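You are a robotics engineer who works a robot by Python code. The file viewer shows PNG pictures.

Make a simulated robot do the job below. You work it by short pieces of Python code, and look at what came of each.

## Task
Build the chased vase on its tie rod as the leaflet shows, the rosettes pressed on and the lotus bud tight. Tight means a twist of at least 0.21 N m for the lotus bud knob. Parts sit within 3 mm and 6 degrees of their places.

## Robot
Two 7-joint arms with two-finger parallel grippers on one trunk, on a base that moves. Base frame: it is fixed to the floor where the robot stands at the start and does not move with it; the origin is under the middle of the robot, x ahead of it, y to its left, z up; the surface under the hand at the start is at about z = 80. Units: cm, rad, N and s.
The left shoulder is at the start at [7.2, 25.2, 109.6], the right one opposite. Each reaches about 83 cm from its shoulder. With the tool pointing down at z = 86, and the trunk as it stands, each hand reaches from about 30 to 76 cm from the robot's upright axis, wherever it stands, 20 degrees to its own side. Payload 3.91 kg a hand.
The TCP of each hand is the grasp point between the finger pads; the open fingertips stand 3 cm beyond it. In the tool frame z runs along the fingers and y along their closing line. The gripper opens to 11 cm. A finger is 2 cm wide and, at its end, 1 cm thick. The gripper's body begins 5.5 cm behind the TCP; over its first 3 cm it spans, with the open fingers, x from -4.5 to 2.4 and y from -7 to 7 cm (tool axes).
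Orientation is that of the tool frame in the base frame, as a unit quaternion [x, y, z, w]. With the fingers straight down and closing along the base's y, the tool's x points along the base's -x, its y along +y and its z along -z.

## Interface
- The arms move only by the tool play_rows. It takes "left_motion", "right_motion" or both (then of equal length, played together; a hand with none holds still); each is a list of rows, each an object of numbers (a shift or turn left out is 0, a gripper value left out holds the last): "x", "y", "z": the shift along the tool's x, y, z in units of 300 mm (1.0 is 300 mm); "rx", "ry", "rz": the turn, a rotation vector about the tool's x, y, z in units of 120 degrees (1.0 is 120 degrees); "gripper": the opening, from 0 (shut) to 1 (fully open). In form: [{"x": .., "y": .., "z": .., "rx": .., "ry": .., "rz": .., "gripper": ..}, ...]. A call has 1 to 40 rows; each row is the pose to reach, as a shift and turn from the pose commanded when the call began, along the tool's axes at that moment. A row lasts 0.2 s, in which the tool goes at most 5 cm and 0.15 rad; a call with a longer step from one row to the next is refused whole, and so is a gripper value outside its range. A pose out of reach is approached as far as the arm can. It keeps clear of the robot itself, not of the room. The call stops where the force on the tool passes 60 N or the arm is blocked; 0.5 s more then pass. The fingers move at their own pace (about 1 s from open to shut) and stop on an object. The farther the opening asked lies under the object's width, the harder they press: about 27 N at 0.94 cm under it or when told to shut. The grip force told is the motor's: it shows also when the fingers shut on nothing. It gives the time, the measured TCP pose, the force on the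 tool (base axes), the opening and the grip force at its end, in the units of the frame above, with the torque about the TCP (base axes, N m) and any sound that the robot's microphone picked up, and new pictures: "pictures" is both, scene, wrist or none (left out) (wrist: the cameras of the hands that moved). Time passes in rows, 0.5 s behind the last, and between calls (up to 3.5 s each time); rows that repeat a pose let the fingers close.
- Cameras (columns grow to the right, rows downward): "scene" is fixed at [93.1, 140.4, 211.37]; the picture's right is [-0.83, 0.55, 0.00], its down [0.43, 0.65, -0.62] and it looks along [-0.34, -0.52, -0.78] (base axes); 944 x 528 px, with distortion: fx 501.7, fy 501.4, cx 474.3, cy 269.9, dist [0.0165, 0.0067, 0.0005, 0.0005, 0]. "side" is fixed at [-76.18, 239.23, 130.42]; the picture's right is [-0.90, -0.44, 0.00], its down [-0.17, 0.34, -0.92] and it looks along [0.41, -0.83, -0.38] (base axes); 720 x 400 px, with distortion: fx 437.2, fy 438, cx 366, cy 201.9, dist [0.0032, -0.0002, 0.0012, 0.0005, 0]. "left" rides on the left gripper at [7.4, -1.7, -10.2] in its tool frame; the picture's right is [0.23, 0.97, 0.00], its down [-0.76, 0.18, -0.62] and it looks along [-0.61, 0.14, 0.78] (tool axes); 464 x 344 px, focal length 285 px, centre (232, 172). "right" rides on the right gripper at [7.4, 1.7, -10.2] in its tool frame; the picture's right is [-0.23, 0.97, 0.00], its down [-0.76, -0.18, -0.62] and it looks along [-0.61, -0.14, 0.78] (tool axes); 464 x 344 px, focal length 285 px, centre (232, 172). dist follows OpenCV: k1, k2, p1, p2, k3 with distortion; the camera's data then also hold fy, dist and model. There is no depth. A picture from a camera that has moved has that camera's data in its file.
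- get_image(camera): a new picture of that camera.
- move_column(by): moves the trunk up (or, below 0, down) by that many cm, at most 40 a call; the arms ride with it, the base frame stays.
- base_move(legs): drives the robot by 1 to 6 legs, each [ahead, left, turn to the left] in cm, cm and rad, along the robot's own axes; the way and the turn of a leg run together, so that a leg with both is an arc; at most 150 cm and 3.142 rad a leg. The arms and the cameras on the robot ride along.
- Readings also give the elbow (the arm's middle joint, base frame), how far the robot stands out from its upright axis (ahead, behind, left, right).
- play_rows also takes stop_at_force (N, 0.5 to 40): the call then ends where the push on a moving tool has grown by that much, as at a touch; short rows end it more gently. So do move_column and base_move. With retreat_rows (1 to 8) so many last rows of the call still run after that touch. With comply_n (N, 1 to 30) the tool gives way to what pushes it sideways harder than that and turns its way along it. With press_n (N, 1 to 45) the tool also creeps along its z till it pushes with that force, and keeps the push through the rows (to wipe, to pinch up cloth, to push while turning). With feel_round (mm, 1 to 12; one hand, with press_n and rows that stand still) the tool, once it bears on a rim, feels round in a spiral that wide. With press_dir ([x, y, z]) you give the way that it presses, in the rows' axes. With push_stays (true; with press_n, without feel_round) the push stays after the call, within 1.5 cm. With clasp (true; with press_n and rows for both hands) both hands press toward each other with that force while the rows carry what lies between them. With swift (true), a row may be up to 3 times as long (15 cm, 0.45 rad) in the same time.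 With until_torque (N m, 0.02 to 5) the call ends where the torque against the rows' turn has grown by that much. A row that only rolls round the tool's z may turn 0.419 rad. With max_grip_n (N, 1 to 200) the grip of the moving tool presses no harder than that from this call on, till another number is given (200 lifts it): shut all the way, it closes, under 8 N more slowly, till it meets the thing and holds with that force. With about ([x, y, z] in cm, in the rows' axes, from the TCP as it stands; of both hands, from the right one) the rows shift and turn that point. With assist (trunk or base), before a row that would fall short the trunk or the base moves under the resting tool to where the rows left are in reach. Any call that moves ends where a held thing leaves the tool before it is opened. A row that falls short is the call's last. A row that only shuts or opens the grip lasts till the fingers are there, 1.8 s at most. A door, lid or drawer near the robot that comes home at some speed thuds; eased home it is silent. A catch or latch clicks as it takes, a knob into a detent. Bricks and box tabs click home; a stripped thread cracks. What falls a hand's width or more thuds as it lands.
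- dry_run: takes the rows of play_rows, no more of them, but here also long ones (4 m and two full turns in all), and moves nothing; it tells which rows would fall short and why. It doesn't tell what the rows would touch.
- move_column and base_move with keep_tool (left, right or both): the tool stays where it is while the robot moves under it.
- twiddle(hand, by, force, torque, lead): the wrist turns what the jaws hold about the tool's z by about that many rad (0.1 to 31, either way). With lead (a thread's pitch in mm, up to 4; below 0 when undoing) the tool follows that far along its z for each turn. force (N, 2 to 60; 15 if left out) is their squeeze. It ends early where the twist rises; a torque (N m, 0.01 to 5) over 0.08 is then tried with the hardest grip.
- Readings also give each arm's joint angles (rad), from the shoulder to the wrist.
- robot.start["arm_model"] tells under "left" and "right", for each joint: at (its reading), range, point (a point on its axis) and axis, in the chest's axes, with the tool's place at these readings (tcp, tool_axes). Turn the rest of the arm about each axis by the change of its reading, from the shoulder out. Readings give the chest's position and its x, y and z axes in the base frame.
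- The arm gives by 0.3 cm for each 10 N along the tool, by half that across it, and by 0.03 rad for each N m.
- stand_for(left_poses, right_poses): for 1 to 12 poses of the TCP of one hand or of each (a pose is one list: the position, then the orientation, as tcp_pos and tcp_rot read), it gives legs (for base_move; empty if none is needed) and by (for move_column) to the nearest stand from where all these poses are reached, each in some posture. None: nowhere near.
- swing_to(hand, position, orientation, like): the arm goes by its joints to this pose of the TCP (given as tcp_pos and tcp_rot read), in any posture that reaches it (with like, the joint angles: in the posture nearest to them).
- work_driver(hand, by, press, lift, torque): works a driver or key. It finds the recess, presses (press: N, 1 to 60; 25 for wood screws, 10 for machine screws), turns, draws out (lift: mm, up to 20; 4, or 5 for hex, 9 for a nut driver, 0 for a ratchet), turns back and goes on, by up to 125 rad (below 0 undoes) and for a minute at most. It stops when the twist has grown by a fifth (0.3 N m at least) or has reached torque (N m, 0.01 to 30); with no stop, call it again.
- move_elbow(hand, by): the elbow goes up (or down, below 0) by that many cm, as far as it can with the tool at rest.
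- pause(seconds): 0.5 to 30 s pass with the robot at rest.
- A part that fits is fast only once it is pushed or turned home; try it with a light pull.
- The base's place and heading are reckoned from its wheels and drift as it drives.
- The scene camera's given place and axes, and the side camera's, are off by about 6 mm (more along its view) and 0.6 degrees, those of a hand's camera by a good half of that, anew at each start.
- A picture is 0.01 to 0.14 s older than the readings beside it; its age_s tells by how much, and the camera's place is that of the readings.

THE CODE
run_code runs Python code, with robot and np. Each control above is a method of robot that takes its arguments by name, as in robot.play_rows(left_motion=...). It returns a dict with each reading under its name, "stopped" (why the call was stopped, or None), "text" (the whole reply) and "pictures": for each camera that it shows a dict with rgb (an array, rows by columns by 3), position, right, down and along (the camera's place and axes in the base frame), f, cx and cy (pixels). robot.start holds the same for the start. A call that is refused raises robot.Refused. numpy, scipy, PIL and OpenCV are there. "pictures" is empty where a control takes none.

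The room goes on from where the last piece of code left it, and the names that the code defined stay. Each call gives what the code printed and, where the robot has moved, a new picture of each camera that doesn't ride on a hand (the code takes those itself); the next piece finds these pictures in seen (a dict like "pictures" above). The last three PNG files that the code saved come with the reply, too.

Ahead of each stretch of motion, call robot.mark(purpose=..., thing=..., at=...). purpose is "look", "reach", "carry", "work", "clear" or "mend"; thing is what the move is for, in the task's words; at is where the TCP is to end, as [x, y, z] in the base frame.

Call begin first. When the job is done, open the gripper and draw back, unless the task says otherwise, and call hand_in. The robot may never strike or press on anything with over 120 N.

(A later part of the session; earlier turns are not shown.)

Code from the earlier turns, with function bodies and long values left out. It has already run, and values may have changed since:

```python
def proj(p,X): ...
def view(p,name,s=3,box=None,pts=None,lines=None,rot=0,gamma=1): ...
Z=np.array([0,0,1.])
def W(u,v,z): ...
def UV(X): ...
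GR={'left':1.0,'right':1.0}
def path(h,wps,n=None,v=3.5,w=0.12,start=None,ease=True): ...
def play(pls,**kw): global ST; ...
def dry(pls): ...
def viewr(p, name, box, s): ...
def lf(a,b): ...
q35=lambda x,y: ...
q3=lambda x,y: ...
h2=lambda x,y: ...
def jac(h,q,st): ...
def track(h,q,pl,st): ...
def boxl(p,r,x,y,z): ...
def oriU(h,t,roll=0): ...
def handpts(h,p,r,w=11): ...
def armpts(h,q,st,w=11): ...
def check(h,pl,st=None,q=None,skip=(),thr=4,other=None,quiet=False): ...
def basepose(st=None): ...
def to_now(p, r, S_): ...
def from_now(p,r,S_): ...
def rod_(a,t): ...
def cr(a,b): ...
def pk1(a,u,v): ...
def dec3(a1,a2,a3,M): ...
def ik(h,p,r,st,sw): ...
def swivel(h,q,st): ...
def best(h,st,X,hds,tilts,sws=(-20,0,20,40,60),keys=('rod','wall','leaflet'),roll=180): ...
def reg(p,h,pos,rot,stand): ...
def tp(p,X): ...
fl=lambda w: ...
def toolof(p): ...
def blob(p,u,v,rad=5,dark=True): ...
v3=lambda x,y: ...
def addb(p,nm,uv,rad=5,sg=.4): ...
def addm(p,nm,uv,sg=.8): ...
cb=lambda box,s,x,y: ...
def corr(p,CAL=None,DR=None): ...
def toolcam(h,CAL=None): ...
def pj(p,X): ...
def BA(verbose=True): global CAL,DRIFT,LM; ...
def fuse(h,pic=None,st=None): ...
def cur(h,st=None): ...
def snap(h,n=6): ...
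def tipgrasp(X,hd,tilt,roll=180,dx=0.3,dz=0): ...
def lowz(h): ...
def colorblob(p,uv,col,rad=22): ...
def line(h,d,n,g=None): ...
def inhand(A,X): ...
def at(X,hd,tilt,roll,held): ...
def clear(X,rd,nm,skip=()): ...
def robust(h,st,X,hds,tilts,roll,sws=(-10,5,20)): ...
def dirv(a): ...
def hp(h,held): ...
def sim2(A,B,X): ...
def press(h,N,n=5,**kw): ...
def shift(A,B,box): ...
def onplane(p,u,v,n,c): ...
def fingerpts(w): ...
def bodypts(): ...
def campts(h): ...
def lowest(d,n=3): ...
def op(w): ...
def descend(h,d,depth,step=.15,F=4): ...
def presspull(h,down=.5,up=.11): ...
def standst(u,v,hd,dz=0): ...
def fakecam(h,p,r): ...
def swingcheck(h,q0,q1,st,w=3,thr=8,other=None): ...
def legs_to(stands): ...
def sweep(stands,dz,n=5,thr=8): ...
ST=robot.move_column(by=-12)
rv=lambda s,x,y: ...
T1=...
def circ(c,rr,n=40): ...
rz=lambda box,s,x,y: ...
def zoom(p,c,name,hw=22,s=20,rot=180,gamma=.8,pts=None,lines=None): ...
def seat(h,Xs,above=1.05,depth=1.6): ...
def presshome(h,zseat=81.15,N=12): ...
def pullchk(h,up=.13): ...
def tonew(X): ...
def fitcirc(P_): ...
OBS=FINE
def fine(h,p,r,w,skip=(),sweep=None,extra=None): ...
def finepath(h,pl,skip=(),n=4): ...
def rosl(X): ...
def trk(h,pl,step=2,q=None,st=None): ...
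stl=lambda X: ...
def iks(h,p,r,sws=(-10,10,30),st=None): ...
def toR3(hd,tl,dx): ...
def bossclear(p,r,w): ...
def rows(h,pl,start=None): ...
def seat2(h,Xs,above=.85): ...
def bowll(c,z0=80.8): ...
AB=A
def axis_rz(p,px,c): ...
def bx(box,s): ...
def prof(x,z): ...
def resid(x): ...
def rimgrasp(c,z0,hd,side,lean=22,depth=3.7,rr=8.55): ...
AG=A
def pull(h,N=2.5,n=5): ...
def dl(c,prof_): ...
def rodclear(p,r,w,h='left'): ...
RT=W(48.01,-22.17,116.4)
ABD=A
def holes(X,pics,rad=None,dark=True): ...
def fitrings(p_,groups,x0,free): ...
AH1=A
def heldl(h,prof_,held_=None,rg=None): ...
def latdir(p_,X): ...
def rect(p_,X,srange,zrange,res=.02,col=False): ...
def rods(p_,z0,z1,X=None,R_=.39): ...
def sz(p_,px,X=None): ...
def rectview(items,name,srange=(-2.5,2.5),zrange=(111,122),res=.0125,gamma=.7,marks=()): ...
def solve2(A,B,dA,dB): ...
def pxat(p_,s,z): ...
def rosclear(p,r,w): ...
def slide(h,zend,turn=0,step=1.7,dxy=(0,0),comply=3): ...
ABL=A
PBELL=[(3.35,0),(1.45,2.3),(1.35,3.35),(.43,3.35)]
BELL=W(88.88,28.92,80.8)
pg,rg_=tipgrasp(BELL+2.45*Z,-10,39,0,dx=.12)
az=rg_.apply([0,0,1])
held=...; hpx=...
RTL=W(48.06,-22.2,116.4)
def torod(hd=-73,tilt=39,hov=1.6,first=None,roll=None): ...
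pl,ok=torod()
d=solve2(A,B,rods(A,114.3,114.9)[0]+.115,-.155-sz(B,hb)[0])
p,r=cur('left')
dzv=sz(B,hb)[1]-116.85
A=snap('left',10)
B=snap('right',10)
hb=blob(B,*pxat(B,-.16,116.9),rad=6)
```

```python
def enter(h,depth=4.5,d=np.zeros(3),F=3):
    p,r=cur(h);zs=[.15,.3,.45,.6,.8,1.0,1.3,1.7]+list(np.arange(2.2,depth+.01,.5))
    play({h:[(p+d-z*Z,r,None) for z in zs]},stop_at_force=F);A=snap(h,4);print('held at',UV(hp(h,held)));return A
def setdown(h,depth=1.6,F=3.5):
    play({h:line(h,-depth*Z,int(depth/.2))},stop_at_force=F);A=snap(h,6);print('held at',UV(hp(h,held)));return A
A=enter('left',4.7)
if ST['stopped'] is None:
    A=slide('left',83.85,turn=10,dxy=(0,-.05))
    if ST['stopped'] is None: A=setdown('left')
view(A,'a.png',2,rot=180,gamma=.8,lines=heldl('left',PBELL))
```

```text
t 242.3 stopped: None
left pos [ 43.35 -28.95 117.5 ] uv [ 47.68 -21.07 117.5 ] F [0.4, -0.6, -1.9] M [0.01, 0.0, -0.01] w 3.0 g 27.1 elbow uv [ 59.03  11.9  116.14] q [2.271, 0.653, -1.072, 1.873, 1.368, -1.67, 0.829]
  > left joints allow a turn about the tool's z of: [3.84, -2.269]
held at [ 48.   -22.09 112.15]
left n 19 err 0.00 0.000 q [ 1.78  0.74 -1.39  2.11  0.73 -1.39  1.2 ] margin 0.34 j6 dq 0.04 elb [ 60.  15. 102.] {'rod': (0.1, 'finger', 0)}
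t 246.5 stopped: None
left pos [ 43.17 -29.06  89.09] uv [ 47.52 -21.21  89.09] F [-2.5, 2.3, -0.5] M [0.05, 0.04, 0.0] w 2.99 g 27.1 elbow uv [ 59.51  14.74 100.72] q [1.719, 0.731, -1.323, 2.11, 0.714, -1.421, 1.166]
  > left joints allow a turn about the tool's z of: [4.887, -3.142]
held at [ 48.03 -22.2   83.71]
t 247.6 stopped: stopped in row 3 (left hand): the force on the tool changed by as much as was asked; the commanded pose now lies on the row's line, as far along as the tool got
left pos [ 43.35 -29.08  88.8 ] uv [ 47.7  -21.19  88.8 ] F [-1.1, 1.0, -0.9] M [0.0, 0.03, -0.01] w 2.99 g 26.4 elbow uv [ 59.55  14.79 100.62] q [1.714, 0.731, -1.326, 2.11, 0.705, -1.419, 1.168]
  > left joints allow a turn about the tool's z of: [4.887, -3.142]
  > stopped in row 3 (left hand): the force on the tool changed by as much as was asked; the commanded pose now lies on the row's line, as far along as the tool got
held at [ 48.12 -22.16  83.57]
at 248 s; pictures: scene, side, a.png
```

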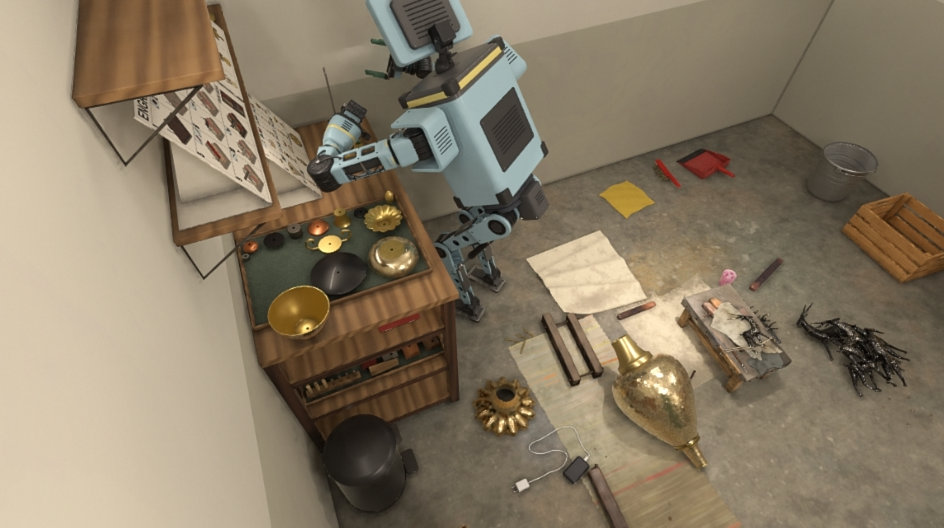

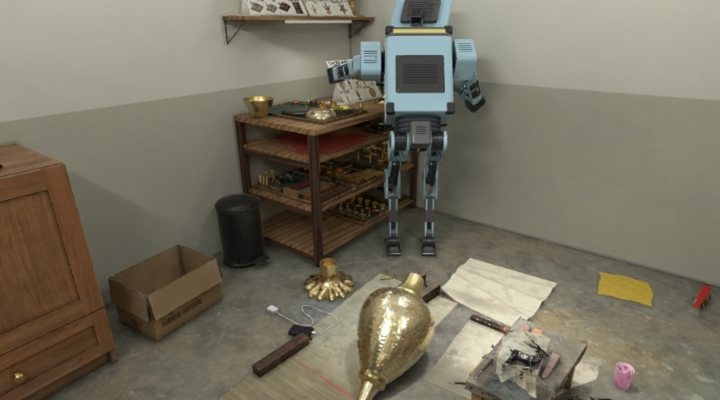

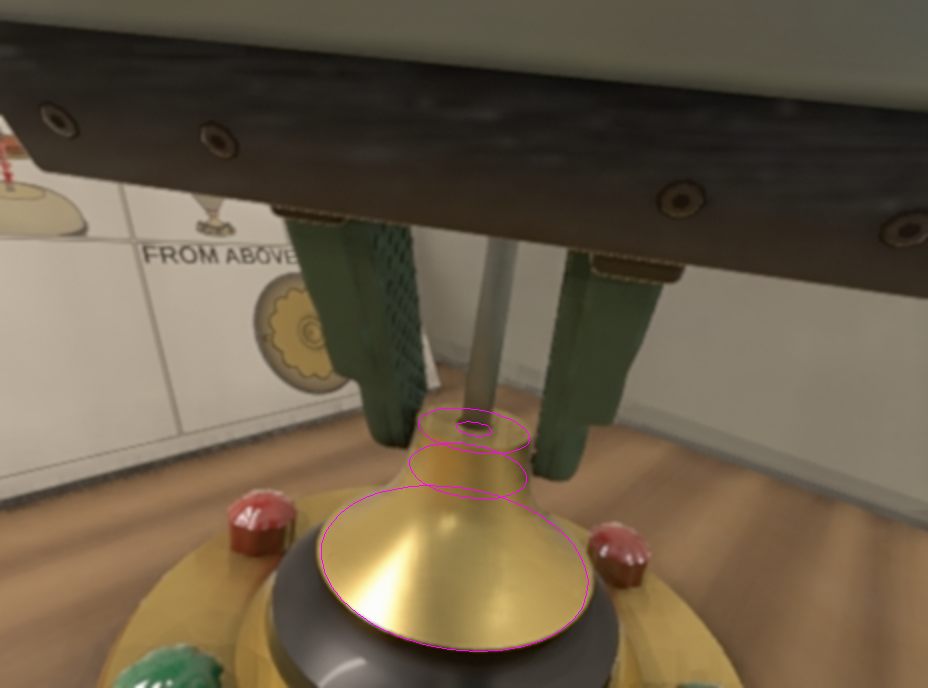

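```python
A=setdown('left',1.2,4)
view(A,'a.png',2,rot=180,gamma=.8,lines=heldl('left',PBELL))
```

```text
t 248.9 stopped: stopped in row 4 (left hand): the force on the tool changed by as much as was asked; the commanded pose now lies on the row's line, as far along as the tool got
left pos [ 43.17 -29.14  88.61] uv [ 47.54 -21.28  88.61] F [-1.8, 0.0, -0.5] M [0.0, 0.04, -0.01] w 2.99 g 26.7 elbow uv [ 59.18  14.7  100.21] q [1.705, 0.73, -1.33, 2.108, 0.688, -1.417, 1.169]
  > left joints allow a turn about the tool's z of: [4.887, -3.142]
  > stopped in row 4 (left hand): the force on the tool changed by as much as was asked; the commanded pose now lies on the row's line, as far along as the tool got
held at [ 48.04 -22.22  83.33]
at 249 s; pictures: scene, side, a.png
```

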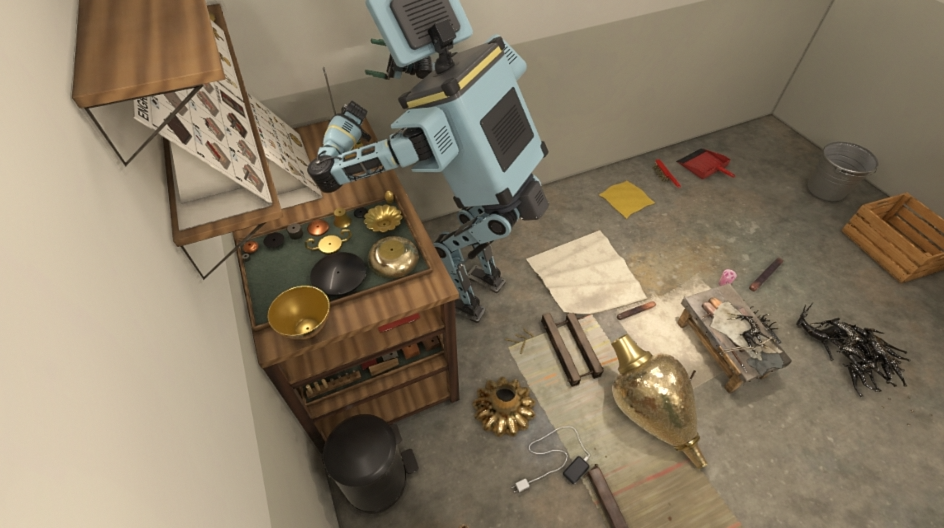

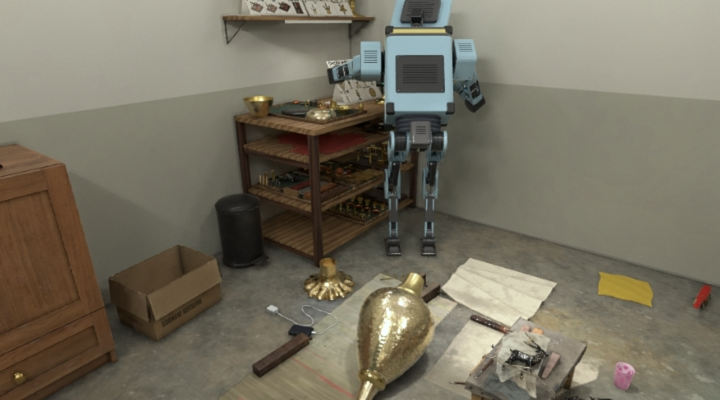

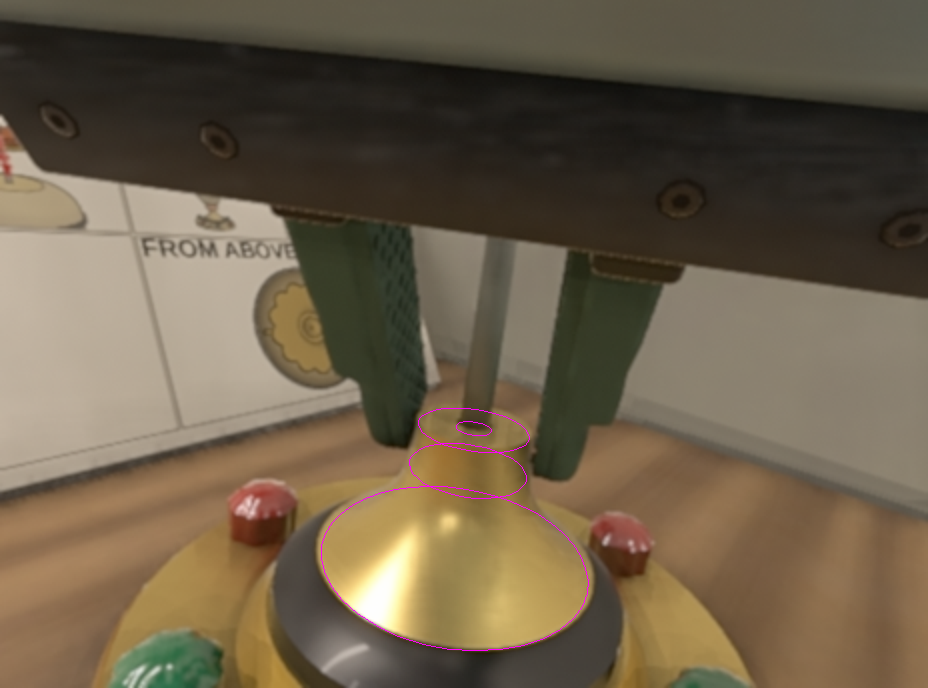

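```python
press('left',2.5,n=4);A=snap('left',4);print('held at',UV(hp('left',held)))
for k in('bell','belltop'):OBS.pop(k,None)
holes(W(90.6,18.92,82.85),[T1,ABD,ABL,AH1][:3]);holes(W(92.8,23.0,82.25),[T1,ABL,AG])
OBS['spacer']=(92.9,23.0,.97,82.3);OBS['saucer']=(82.8,18.95,3.15,82.0);OBS['cyl']=(75.3,18.45,2.0,84.5)
BEAD=W(90.7,18.9,80.8)
PBEAD=[(1.5,.2),(2.3,1.03),(1.5,1.85),(.43,2.05)]
zoom(ABL,proj(ABL,BEAD+Z)[0],'a.png',hw=55,s=8,lines=dl(BEAD,PBEAD))
for hd in range(-10,50,10):
    pg,rg_=tipgrasp(BEAD+.2*Z,hd,39,0,dx=.2);o=iks('left',pg,rg_,(10,))
    print(hd,lowest(fine('left',pg,rg_,5.4,skip=('bead',),sweep=-rg_.apply([0,0,1])),4),o[0][1:3] if o else None)
```

```text
t 249.8 stopped: None
left pos [ 43.26 -29.02  88.52] uv [ 47.61 -21.15  88.52] F [1.0, 4.0, 1.8] M [0.11, 0.06, 0.0] w 2.99 g 27.2 elbow uv [ 59.18  14.7  100.21] q [1.702, 0.728, -1.33, 2.105, 0.688, -1.415, 1.166]
  > left joints allow a turn about the tool's z of: [4.887, -3.142]
held at [ 48.1  -22.14  83.13]
tri [90.58 18.92 82.85] [[-0.3, 0.3], [0.3, 0.7], [-0.0, -1.8]]
[[90.5, 18.96], [90.33, 18.99], [90.82, 18.8]]
tri [92.75 23.05 82.27] [[-0.2, 0.7], [0.3, -0.7], [-0.2, -1.1]]
[[92.55, 23.06], [92.87, 22.99], [92.83, 23.03]]
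-10 [('spacer', 0.07), ('cyl', 0.92), ('trayrim', 1.05), ('back', 2.46)] None
0 [('spacer', 0.19), ('cyl', 0.92), ('trayrim', 1.05), ('back', 3.03)] ([0.7, 1.52, -0.46, 1.53, 0.87, -0.95, 1.21], 0.99)
10 [('spacer', 0.66), ('trayrim', 0.95), ('cyl', 1.13), ('back', 2.46)] ([1.42, 1.49, -1.17, 1.51, 0.83, -1.07, 1.4], 0.93)
20 [('trayrim', 0.74), ('spacer', 1.23), ('back', 1.94), ('saucer', 2.5)] ([1.69, 1.43, -1.44, 1.46, 0.83, -1.19, 1.55], 0.81)
30 [('trayrim', 0.42), ('back', 1.5), ('spacer', 1.72), ('saucer', 2.05)] ([1.8, 1.36, -1.55, 1.39, 0.85, -1.3, 1.68], 0.7)
40 [('trayrim', 0.14), ('back', 1.11), ('saucer', 1.59), ('spacer', 2.23)] ([1.85, 1.29, -1.6, 1.29, 0.89, -1.4, 1.79], 0.61)
at 250 s; pictures: scene, side, a.png
```

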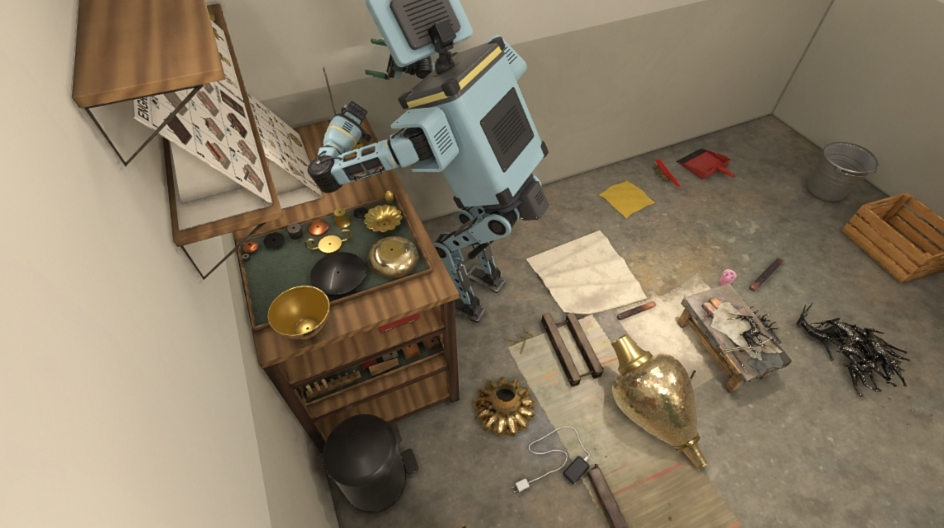

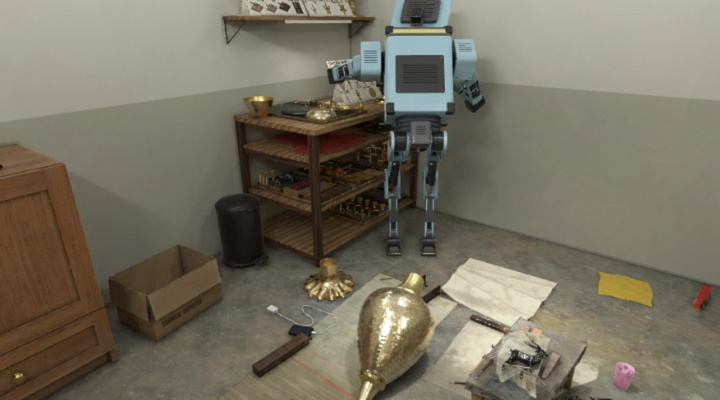

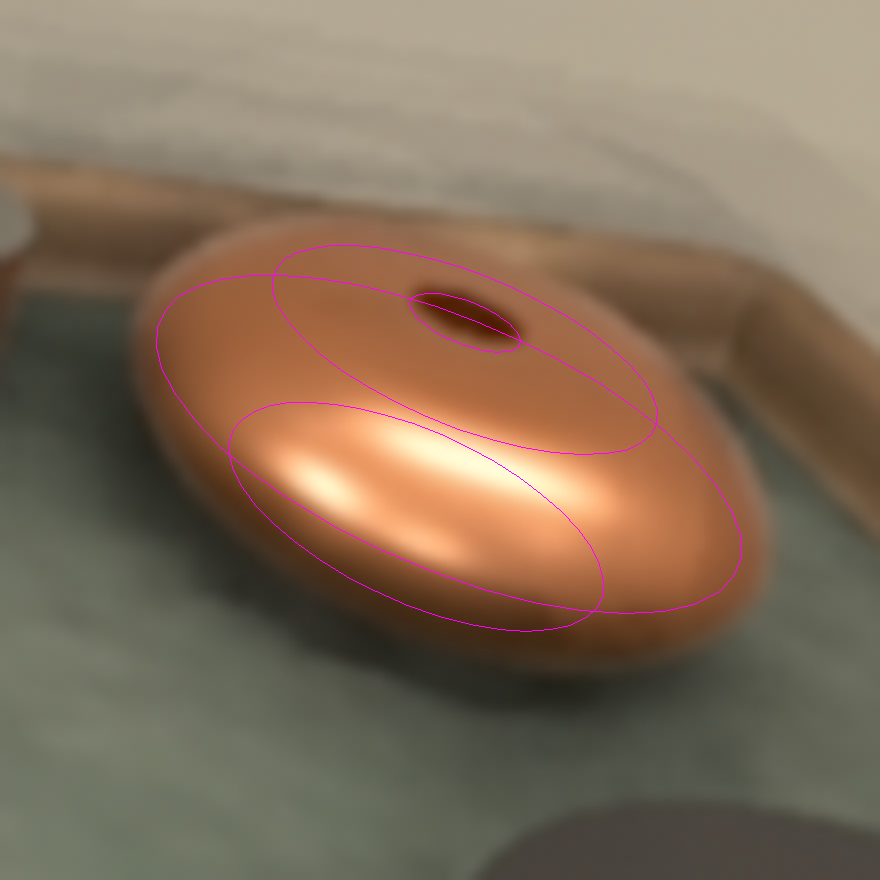

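```python
PBEAD=[(1.5,.2),(2.5,1.05),(1.5,1.9),(.43,2.08)];BEAD=W(90.72,18.87,80.8)
def fromrod(pg,rg_,G,g,hd,back=4,via=None):
    p0,r0=cur('left');az0=r0.apply([0,0,1]);az=rg_.apply([0,0,1]);GR['left']=g;zz=p0[2]
    wps=[(p0-az0*2+.3*Z,r0,g),(p0-az0*7+W(1,0,0),r0,g),(W(56,-2,max(94,zz+3)),oriU(-62,26,0),(g+G)/2)]+(via if via is not None else [(W(73,13,95),oriU((hd-62)/2,28,0),G)])+[(pg-az*(back+4),rg_,G),(pg-az*back,rg_,G)]
    pl=[(p0,r0,g)]+path('left',wps,v=4.2,w=.13);print(len(pl));check('left',pl[3:],thr=5);t=dry({'left':pl+[(pg,rg_,G)]});print(t);return pl,t.startswith('every')
G=5.9/11
pg,rg_=tipgrasp(BEAD+.3*Z,15,39,0,dx=.15)
pl,ok=fromrod(pg,rg_,G,4.2/11,15);finepath('left',pl+[(pg,rg_,G)],skip=('bead',))
if ok:
    robot.mark(purpose='reach',thing='copper bead',at=pg.tolist())
    play({'left':pl})
    A=snap('left',8);ABE=A
    view(A,'a.png',2.5,rot=180,gamma=.8,lines=dl(BEAD,PBEAD))
    holes(BEAD+2.08*Z,[A,ABL,T1])
```

```text
21
left n 18 err 0.01 0.000 q [ 1.6   1.51 -1.28  1.62  0.84 -1.24  1.49] margin 0.12 j4 dq 0.19 elb [ 58.  39. 108.] {'table': (4.6, 'finger', 17), 'leaflet': (3.8, 'finger', 6), 'saucer': (4.2, 'finger', 17), 'bead': (4.2, 'finger', 17)}
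every row is in reach
[('trayrim', (0.7, 21)), ('spacer', (0.89, 21)), ('back', (2.06, 21)), ('cyl', (2.19, 21))]
t 255.1 stopped: None
left pos [88.81  2.59 86.69] uv [87.04 17.82 86.69] F [0.4, -0.2, 1.2] M [0.01, 0.03, 0.02] w 5.93 g 0.0 elbow uv [ 57.6   38.88 107.87] q [1.499, 1.515, -1.183, 1.621, 0.838, -1.237, 1.492]
  > left joints allow a turn about the tool's z of: [4.363, -1.396]
tri [90.61 18.93 82.91] [[0.9, -0.8], [-0.1, -0.8], [-0.4, 0.8]]
[[90.75, 18.94], [90.71, 18.88], [90.41, 18.97]]
at 255 s; pictures: scene, side, a.png
```

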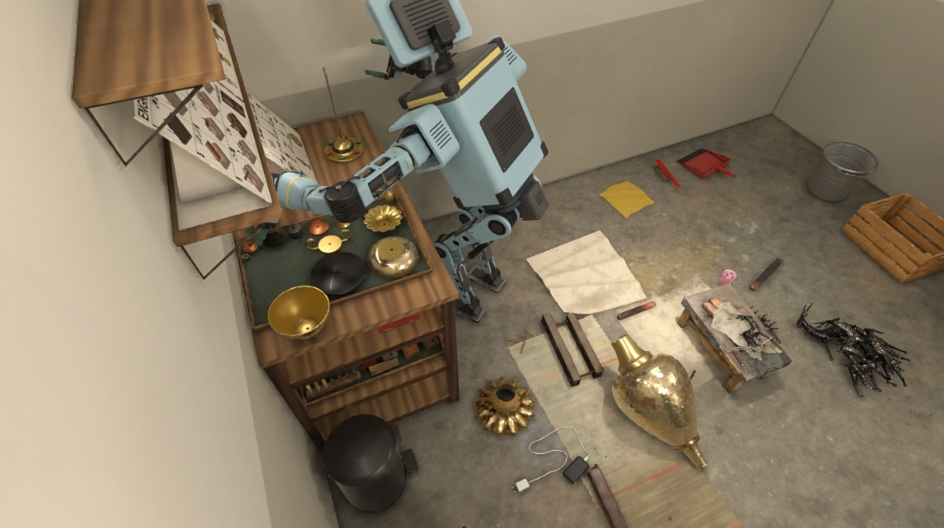

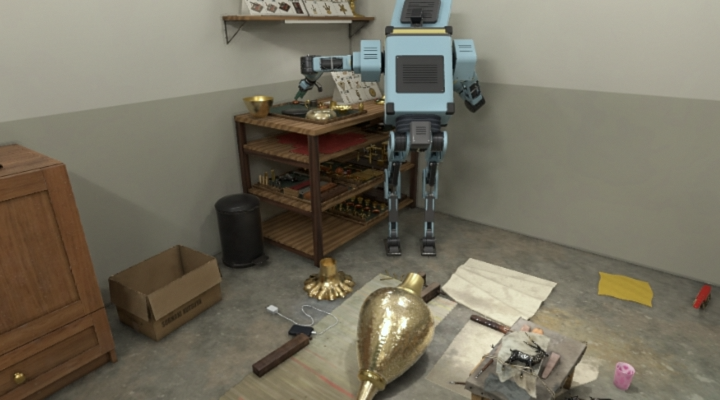

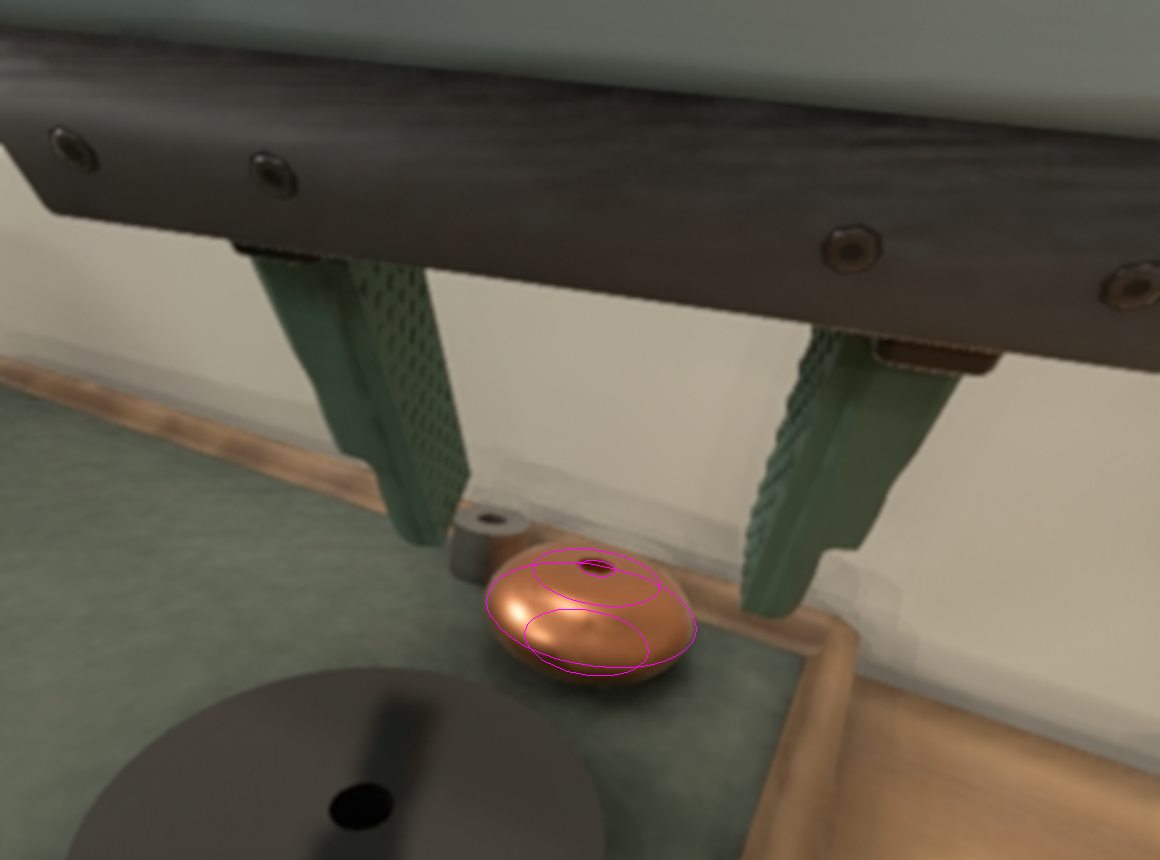

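```python
def pick(X,pg,rg_,name,prof_,skip,htop,lift=(-2,-.5),F=4,rad=11):
    global held,hpx
    az=rg_.apply([0,0,1]);pl=path('left',[(pg-az*1.8,rg_),(pg,rg_)],v=1.0);finepath('left',pl,skip=skip)
    play({'left':pl},stop_at_force=F)
    A=snap('left',4);e=cur('left')[1].inv().apply(pg-cur('left')[0]);print('lowz',lowz('left'),'err',e)
    if ST['stopped'] is not None or np.abs(e).max()>.25:
        view(A,'a.png',2.5,rot=180,gamma=.8,lines=dl(X,prof_));return False
    p,r=cur('left');play({'left':[(p,r,0.0)]})
    A=snap('left',8);held=inhand(A,X);print(held,lowz('left'));held[1]=0
    view(A,'b.png',2,rot=180,gamma=.8,lines=dl(X,prof_));hpx=blob(A,*proj(A,X+htop*Z)[0],rad=rad);print(hpx)
    p0,r0=cur('left')
    robot.mark(purpose='carry',thing=name,at=(RTL+2*Z-oriU(-73,39,0).apply(held)).tolist())
    play({'left':path('left',[(p0+2*Z+W(lift[0]*.1,0,0),r0),(p0+6*Z+W(lift[0],lift[1],0),r0)],v=2)})
    A=snap('left',8);print(blob(A,*hpx,rad=rad))
    view(A,'a.png',2,rot=180,gamma=.8,lines=heldl('left',prof_));return True
BEAD=W(90.76,18.93,80.8)
pg,rg_=tipgrasp(BEAD+.3*Z,15,39,0,dx=.15)
pick(BEAD,pg,rg_,'copper bead',PBEAD,('bead',),2.1)
```

```text
[('trayrim', (0.76, 5)), ('spacer', (0.83, 5)), ('back', (2.02, 5)), ('cyl', (2.15, 5))]
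t 257.1 stopped: None
left pos [91.3   2.86 83.99] uv [89.45 18.51 83.99] F [-1.3, -0.2, -0.7] M [-0.01, -0.02, 0.01] w 5.93 g 0.0 elbow uv [ 58.4   37.91 107.13] q [1.569, 1.466, -1.314, 1.492, 0.829, -1.145, 1.47]
  > left joints allow a turn about the tool's z of: [4.363, -1.571]
lowz 81.18318452290235 err [-0.04  0.06  0.14]
t 258.1 stopped: None
left pos [91.3   2.86 84.  ] uv [89.45 18.51 84.  ] F [0.2, -0.6, 0.3] M [0.06, 0.03, 0.04] w 4.85 g 27.2 elbow uv [ 58.4   37.91 107.13] q [1.567, 1.466, -1.312, 1.492, 0.829, -1.145, 1.47]
  > left joints allow a turn about the tool's z of: [4.363, -1.571]
[0.97 0.05 3.45] 81.19085365096176
(np.float64(223.61503677283622), np.float64(146.6752357566035))
t 259.7 stopped: None
left pos [89.23  2.82 90.07] uv [87.42 18.12 90.07] F [0.3, -0.6, -0.3] M [-0.03, -0.01, 0.01] w 4.85 g 27.3 elbow uv [ 57.69  39.54 108.65] q [1.627, 1.532, -1.227, 1.63, 0.866, -1.3, 1.428]
  > left joints allow a turn about the tool's z of: [4.363, -1.571]
(np.float64(223.6771977672518), np.float64(146.68311903287074))
at 260 s; pictures: scene, side, b.png, a.png
```

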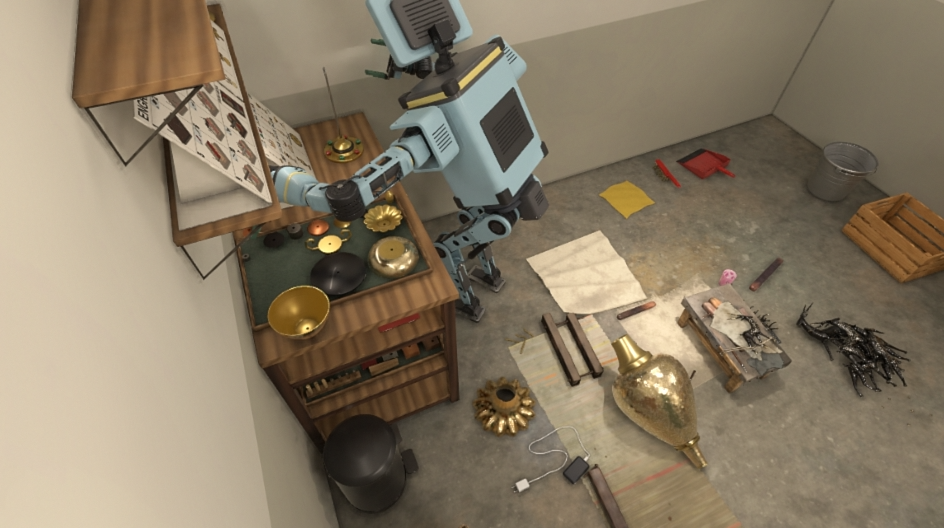

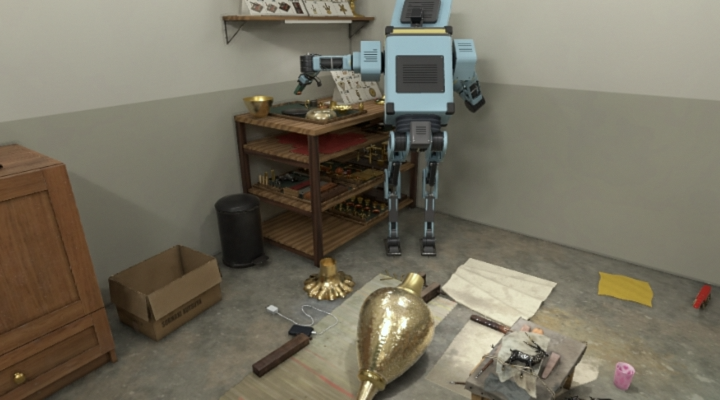

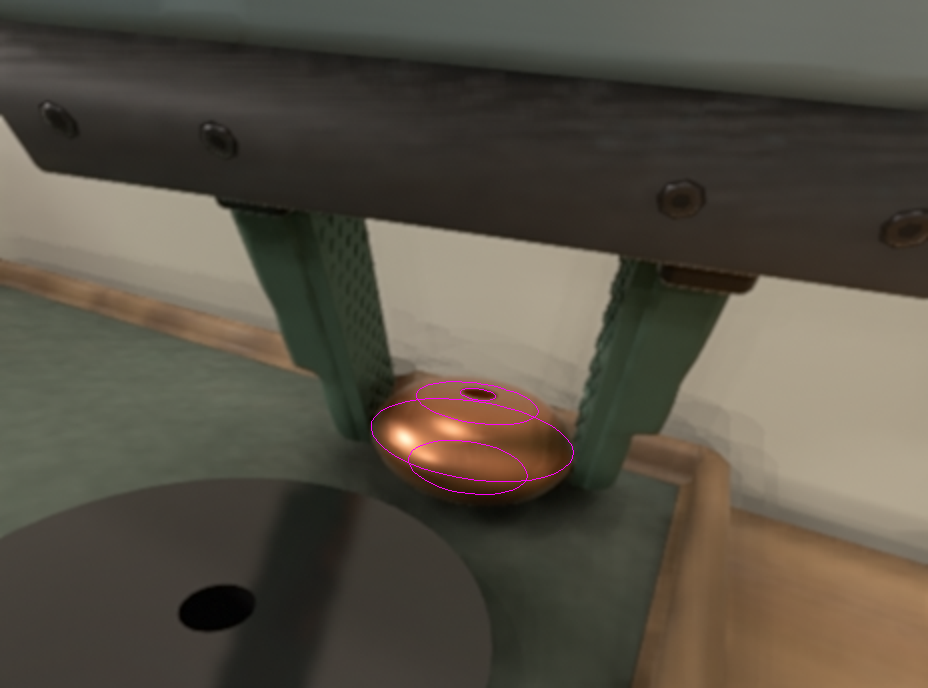

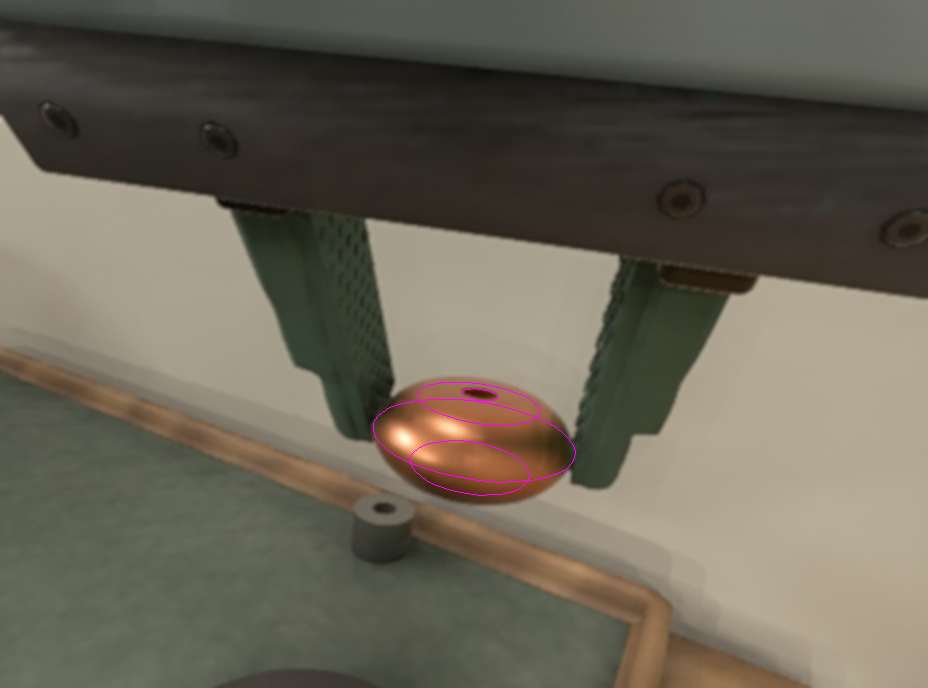

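```python
RTL=W(48.05,-22.13,116.4)
def measure(zA=(113.2,114.0),show=3.8):
    global A,B
    A=snap('left',10);B=snap('right',10);hz=hp('left',held)[2];print(UV(hp('left',held)))
    rectview([A,B],'a.png',srange=(-show,show),zrange=(111,123),res=.016)
    ra_=rods(A,*zA);ha=sz(A,hpx);rb_=rods(B,112.5,114.2)
    try: hb=sz(B,blob(B,*pxat(B,rb_[0],hz),rad=5))
    except Exception as e: hb=(np.nan,np.nan)
    print('A rod',ra_,'hole',ha,'| B rod',rb_,rods(B,114.6,115.6),'hole',hb);return ra_[0]-ha[0],rb_[0]-hb[0],hb[1]
pl,ok=torod(hov=1.2)
if ok:
    play({'left':pl});print(measure((114.4,115.4)))
```

```text
left n 23 err 0.03 0.000 q [ 2.22  0.55 -0.88  1.8   1.3  -1.84  0.78] margin 0.10 j6 dq 0.19 elb [ 58.   9. 115.] {'rod': (3.1, 'finger', 22)}
every row is in reach
[[53.7, -8.3, 117.1], [51.6, -11.2, 118.6], [50.0, -14.4, 118.9], [48.8, -18.4, 118.6], [48.2, -21.1, 118.3], [48.0, -22.1, 117.6]]
t 264.8 stopped: None
left pos [ 43.37 -28.52 120.94] uv [ 47.63 -20.64 120.94] F [0.3, 0.3, -1.0] M [0.03, -0.01, 0.03] w 4.85 g 27.1 elbow uv [ 58.58  11.73 117.87] q [2.337, 0.621, -1.044, 1.808, 1.403, -1.719, 0.81]
  > left joints allow a turn about the tool's z of: [3.84, -2.269]
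[ 48.01 -22.05 117.63]
A rod (np.float64(-0.1), np.float64(0.36)) hole (-0.066, 119.7) | B rod (np.float64(-0.16), np.float64(0.36)) (np.float64(-0.12), np.float64(0.36)) hole (-0.393, 117.58)
(np.float64(-0.034), np.float64(0.233), 117.58)
at 265 s; pictures: scene, side, a.png
```

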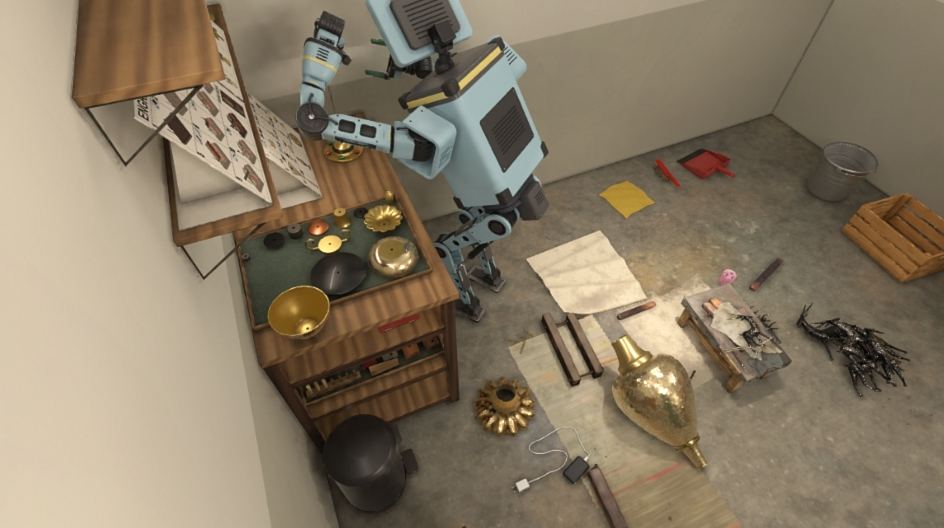

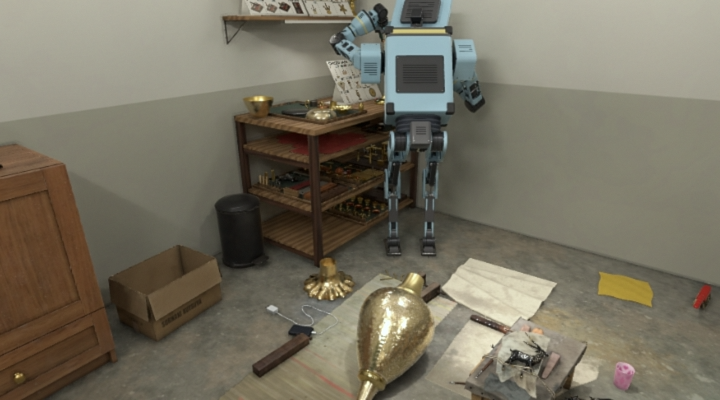

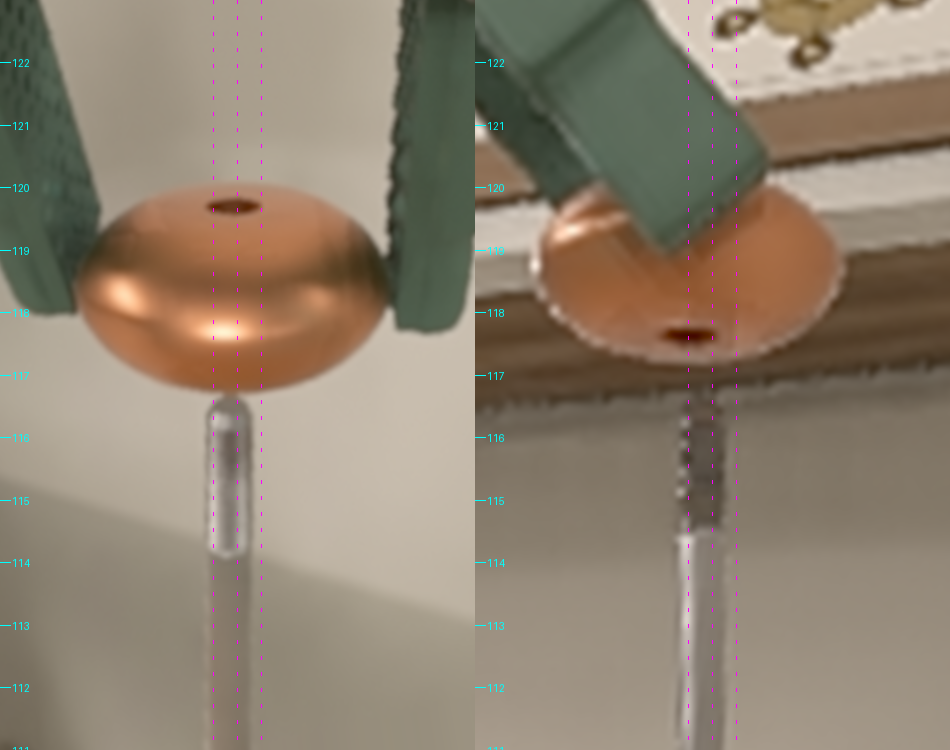

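```python
def thread(h,d,gap,depth,F=3):
    p,r=cur(h);g0=max(gap-.45,0)
    pl=[(p+d*.7-g0*.4*Z,r,None),(p+d-g0*.8*Z,r,None)]+[(p+d-(g0+z)*Z,r,None) for z in [0,.15,.3,.45,.6,.8,1.0,1.3,1.7]+list(np.arange(2.2,depth+.01,.5))]
    play({h:pl},stop_at_force=F);A=snap(h,4);print('held at',UV(hp(h,held)));return A
def settle(h,N=2.5,n=5):
    press(h,N,n=n);A=snap(h,6);print('held at',UV(hp(h,held)));return A
d=solve2(A,B,-.055,.24);print(UV(d))
robot.mark(purpose='carry',thing='copper bead, down the rod',at=(cur('left')[0]-31*Z).tolist())
A=thread('left',d,1.15,3.2)
if ST['stopped'] is None:
    A=slide('left',87.0,turn=8,dxy=(0.03,0))
    if ST['stopped'] is None: A=settle('left')
view(A,'a.png',2,rot=180,gamma=.8,lines=heldl('left',PBEAD))
```

```text
[ 0.15 -0.2   0.  ]
t 267.9 stopped: None
left pos [ 43.4  -28.81 116.85] uv [ 47.71 -20.92 116.85] F [-1.0, 0.5, -1.1] M [-0.01, -0.01, 0.0] w 4.85 g 27.5 elbow uv [ 59.49  11.92 115.53] q [2.255, 0.658, -1.061, 1.894, 1.353, -1.672, 0.84]
  > left joints allow a turn about the tool's z of: [3.84, -2.269]
held at [ 48.11 -22.31 113.64]
left n 18 err 0.00 0.000 q [ 1.78  0.75 -1.36  2.13  0.75 -1.39  1.16] margin 0.34 j6 dq 0.04 elb [ 60.  15. 102.] {'rod': (0.2, 'finger', 0)}
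t 271.9 stopped: None
left pos [ 43.34 -28.96  90.35] uv [ 47.67 -21.08  90.35] F [-0.4, -0.1, -1.2] M [-0.01, 0.02, -0.01] w 4.85 g 26.7 elbow uv [ 59.83  14.87 100.95] q [1.728, 0.747, -1.297, 2.129, 0.744, -1.419, 1.121]
  > left joints allow a turn about the tool's z of: [4.887, -3.142]
held at [ 48.21 -22.36  87.06]
t 273.2 stopped: None
left pos [ 43.26 -28.93  89.79] uv [ 47.59 -21.06  89.79] F [-0.6, -1.1, 0.3] M [0.0, 0.0, 0.01] w 4.85 g 26.8 elbow uv [ 59.77  15.15 100.64] q [1.717, 0.747, -1.3, 2.128, 0.73, -1.412, 1.122]
  > left joints allow a turn about the tool's z of: [4.887, -3.142]
held at [ 48.17 -22.26  86.54]
at 273 s; pictures: scene, side, a.png
```

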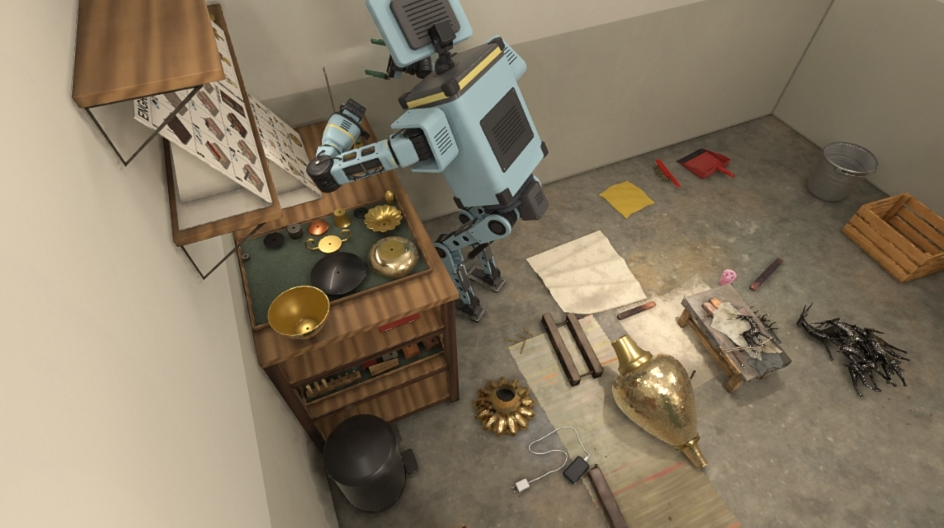

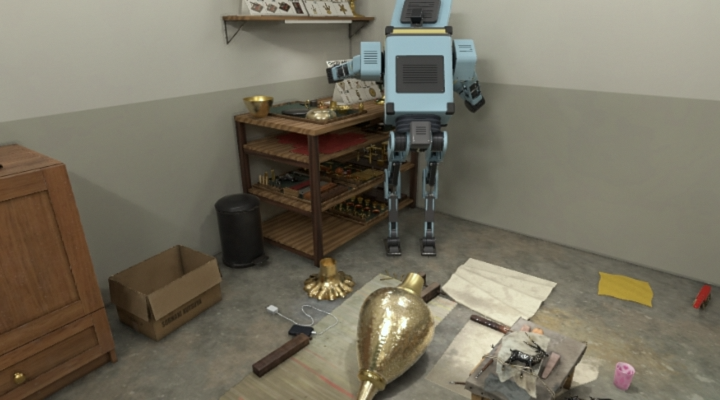

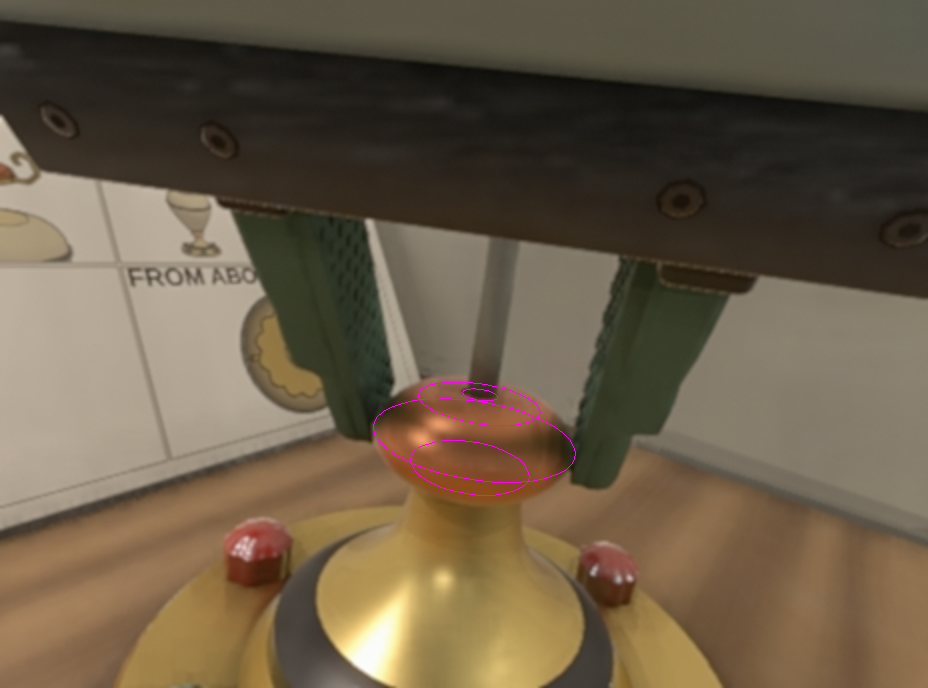

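```python
OBS.pop('bead',None)
Ps,_=holes(W(82.8,18.95,82.0),[AB,T1,AH1,ABE])
SAU=W(82.9,18.9,80.8);PSAU=[(3.3,1.2),(.43,1.2)]
zoom(AH1,proj(AH1,SAU+Z)[0],'a.png',hw=65,s=6,lines=dl(SAU,PSAU),gamma=.6)
view(ABE,'b.png',3,box=(200,0,464,120),rot=180,gamma=.6,lines=dl(SAU,PSAU))
zoom(AB,proj(AB,SAU+Z)[0],'c.png',hw=50,s=7,lines=dl(SAU,PSAU),gamma=.6)
for hd in range(-40,50,10):
    pg,rg_=tipgrasp(SAU+.5*Z,hd,39,0,dx=.15);o=iks('left',pg,rg_,(10,))
    print(hd,lowest(fine('left',pg,rg_,7.5,skip=('saucer',),sweep=-rg_.apply([0,0,1])),4),o[0][1:3] if o else None)
```

```text
tri [82.83 18.92 81.91] [[0.1, 1.4], [-0.0, 0.6], [0.6, -1.3], [2.4, -2.7]]
[[82.7, 19.07], [82.74, 18.92], [82.98, 18.8], [82.97, 18.94]]
-40 [('h2', 0.12), ('cyl', 0.61), ('trayrim', 0.81), ('handle', 4.41)] ([2.21, 1.85, -1.97, 1.74, 1.32, -0.62, 0.25], 0.59)
-30 [('trayrim', 0.56), ('h2', 0.97), ('cyl', 1.24), ('cudome', 4.13)] ([2.21, 1.83, -1.97, 1.81, 1.07, -0.69, 0.63], 0.59)
-20 [('trayrim', 0.3), ('cyl', 1.79), ('h2', 3.47), ('cudome', 3.72)] ([2.21, 1.8, -1.99, 1.85, 0.9, -0.8, 0.95], 0.58)
-10 [('trayrim', 0.08), ('cyl', 2.47), ('cudome', 3.72), ('h2', 4.46)] ([2.23, 1.76, -2.01, 1.87, 0.8, -0.93, 1.2], 0.56)
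0 [('trayrim', 0.0), ('cyl', 2.47), ('cudome', 3.72), ('h2', 3.81)] ([2.29, 1.71, -2.07, 1.87, 0.75, -1.07, 1.4], 0.5)
10 [('trayrim', 0.01), ('cyl', 2.47), ('cudome', 3.72), ('h2', 3.76)] ([2.47, 1.64, -2.24, 1.85, 0.74, -1.21, 1.58], 0.32)
20 [('trayrim', 0.08), ('cyl', 2.23), ('cudome', 4.05), ('h2', 4.32)] ([0.46, 1.54, -0.23, 1.81, 0.77, -1.34, 1.73], 0.67)
30 [('trayrim', 0.32), ('cyl', 1.6), ('h2', 5.45), ('cudome', 5.53)] ([1.65, 1.5, -1.42, 1.75, 0.81, -1.45, 1.86], 0.56)
40 [('trayrim', 0.65), ('cyl', 1.05), ('cudome', 5.56), ('h2', 6.75)] ([1.83, 1.43, -1.6, 1.68, 0.86, -1.54, 1.99], 0.46)
at 273 s; pictures: a.png, b.png, c.png
```

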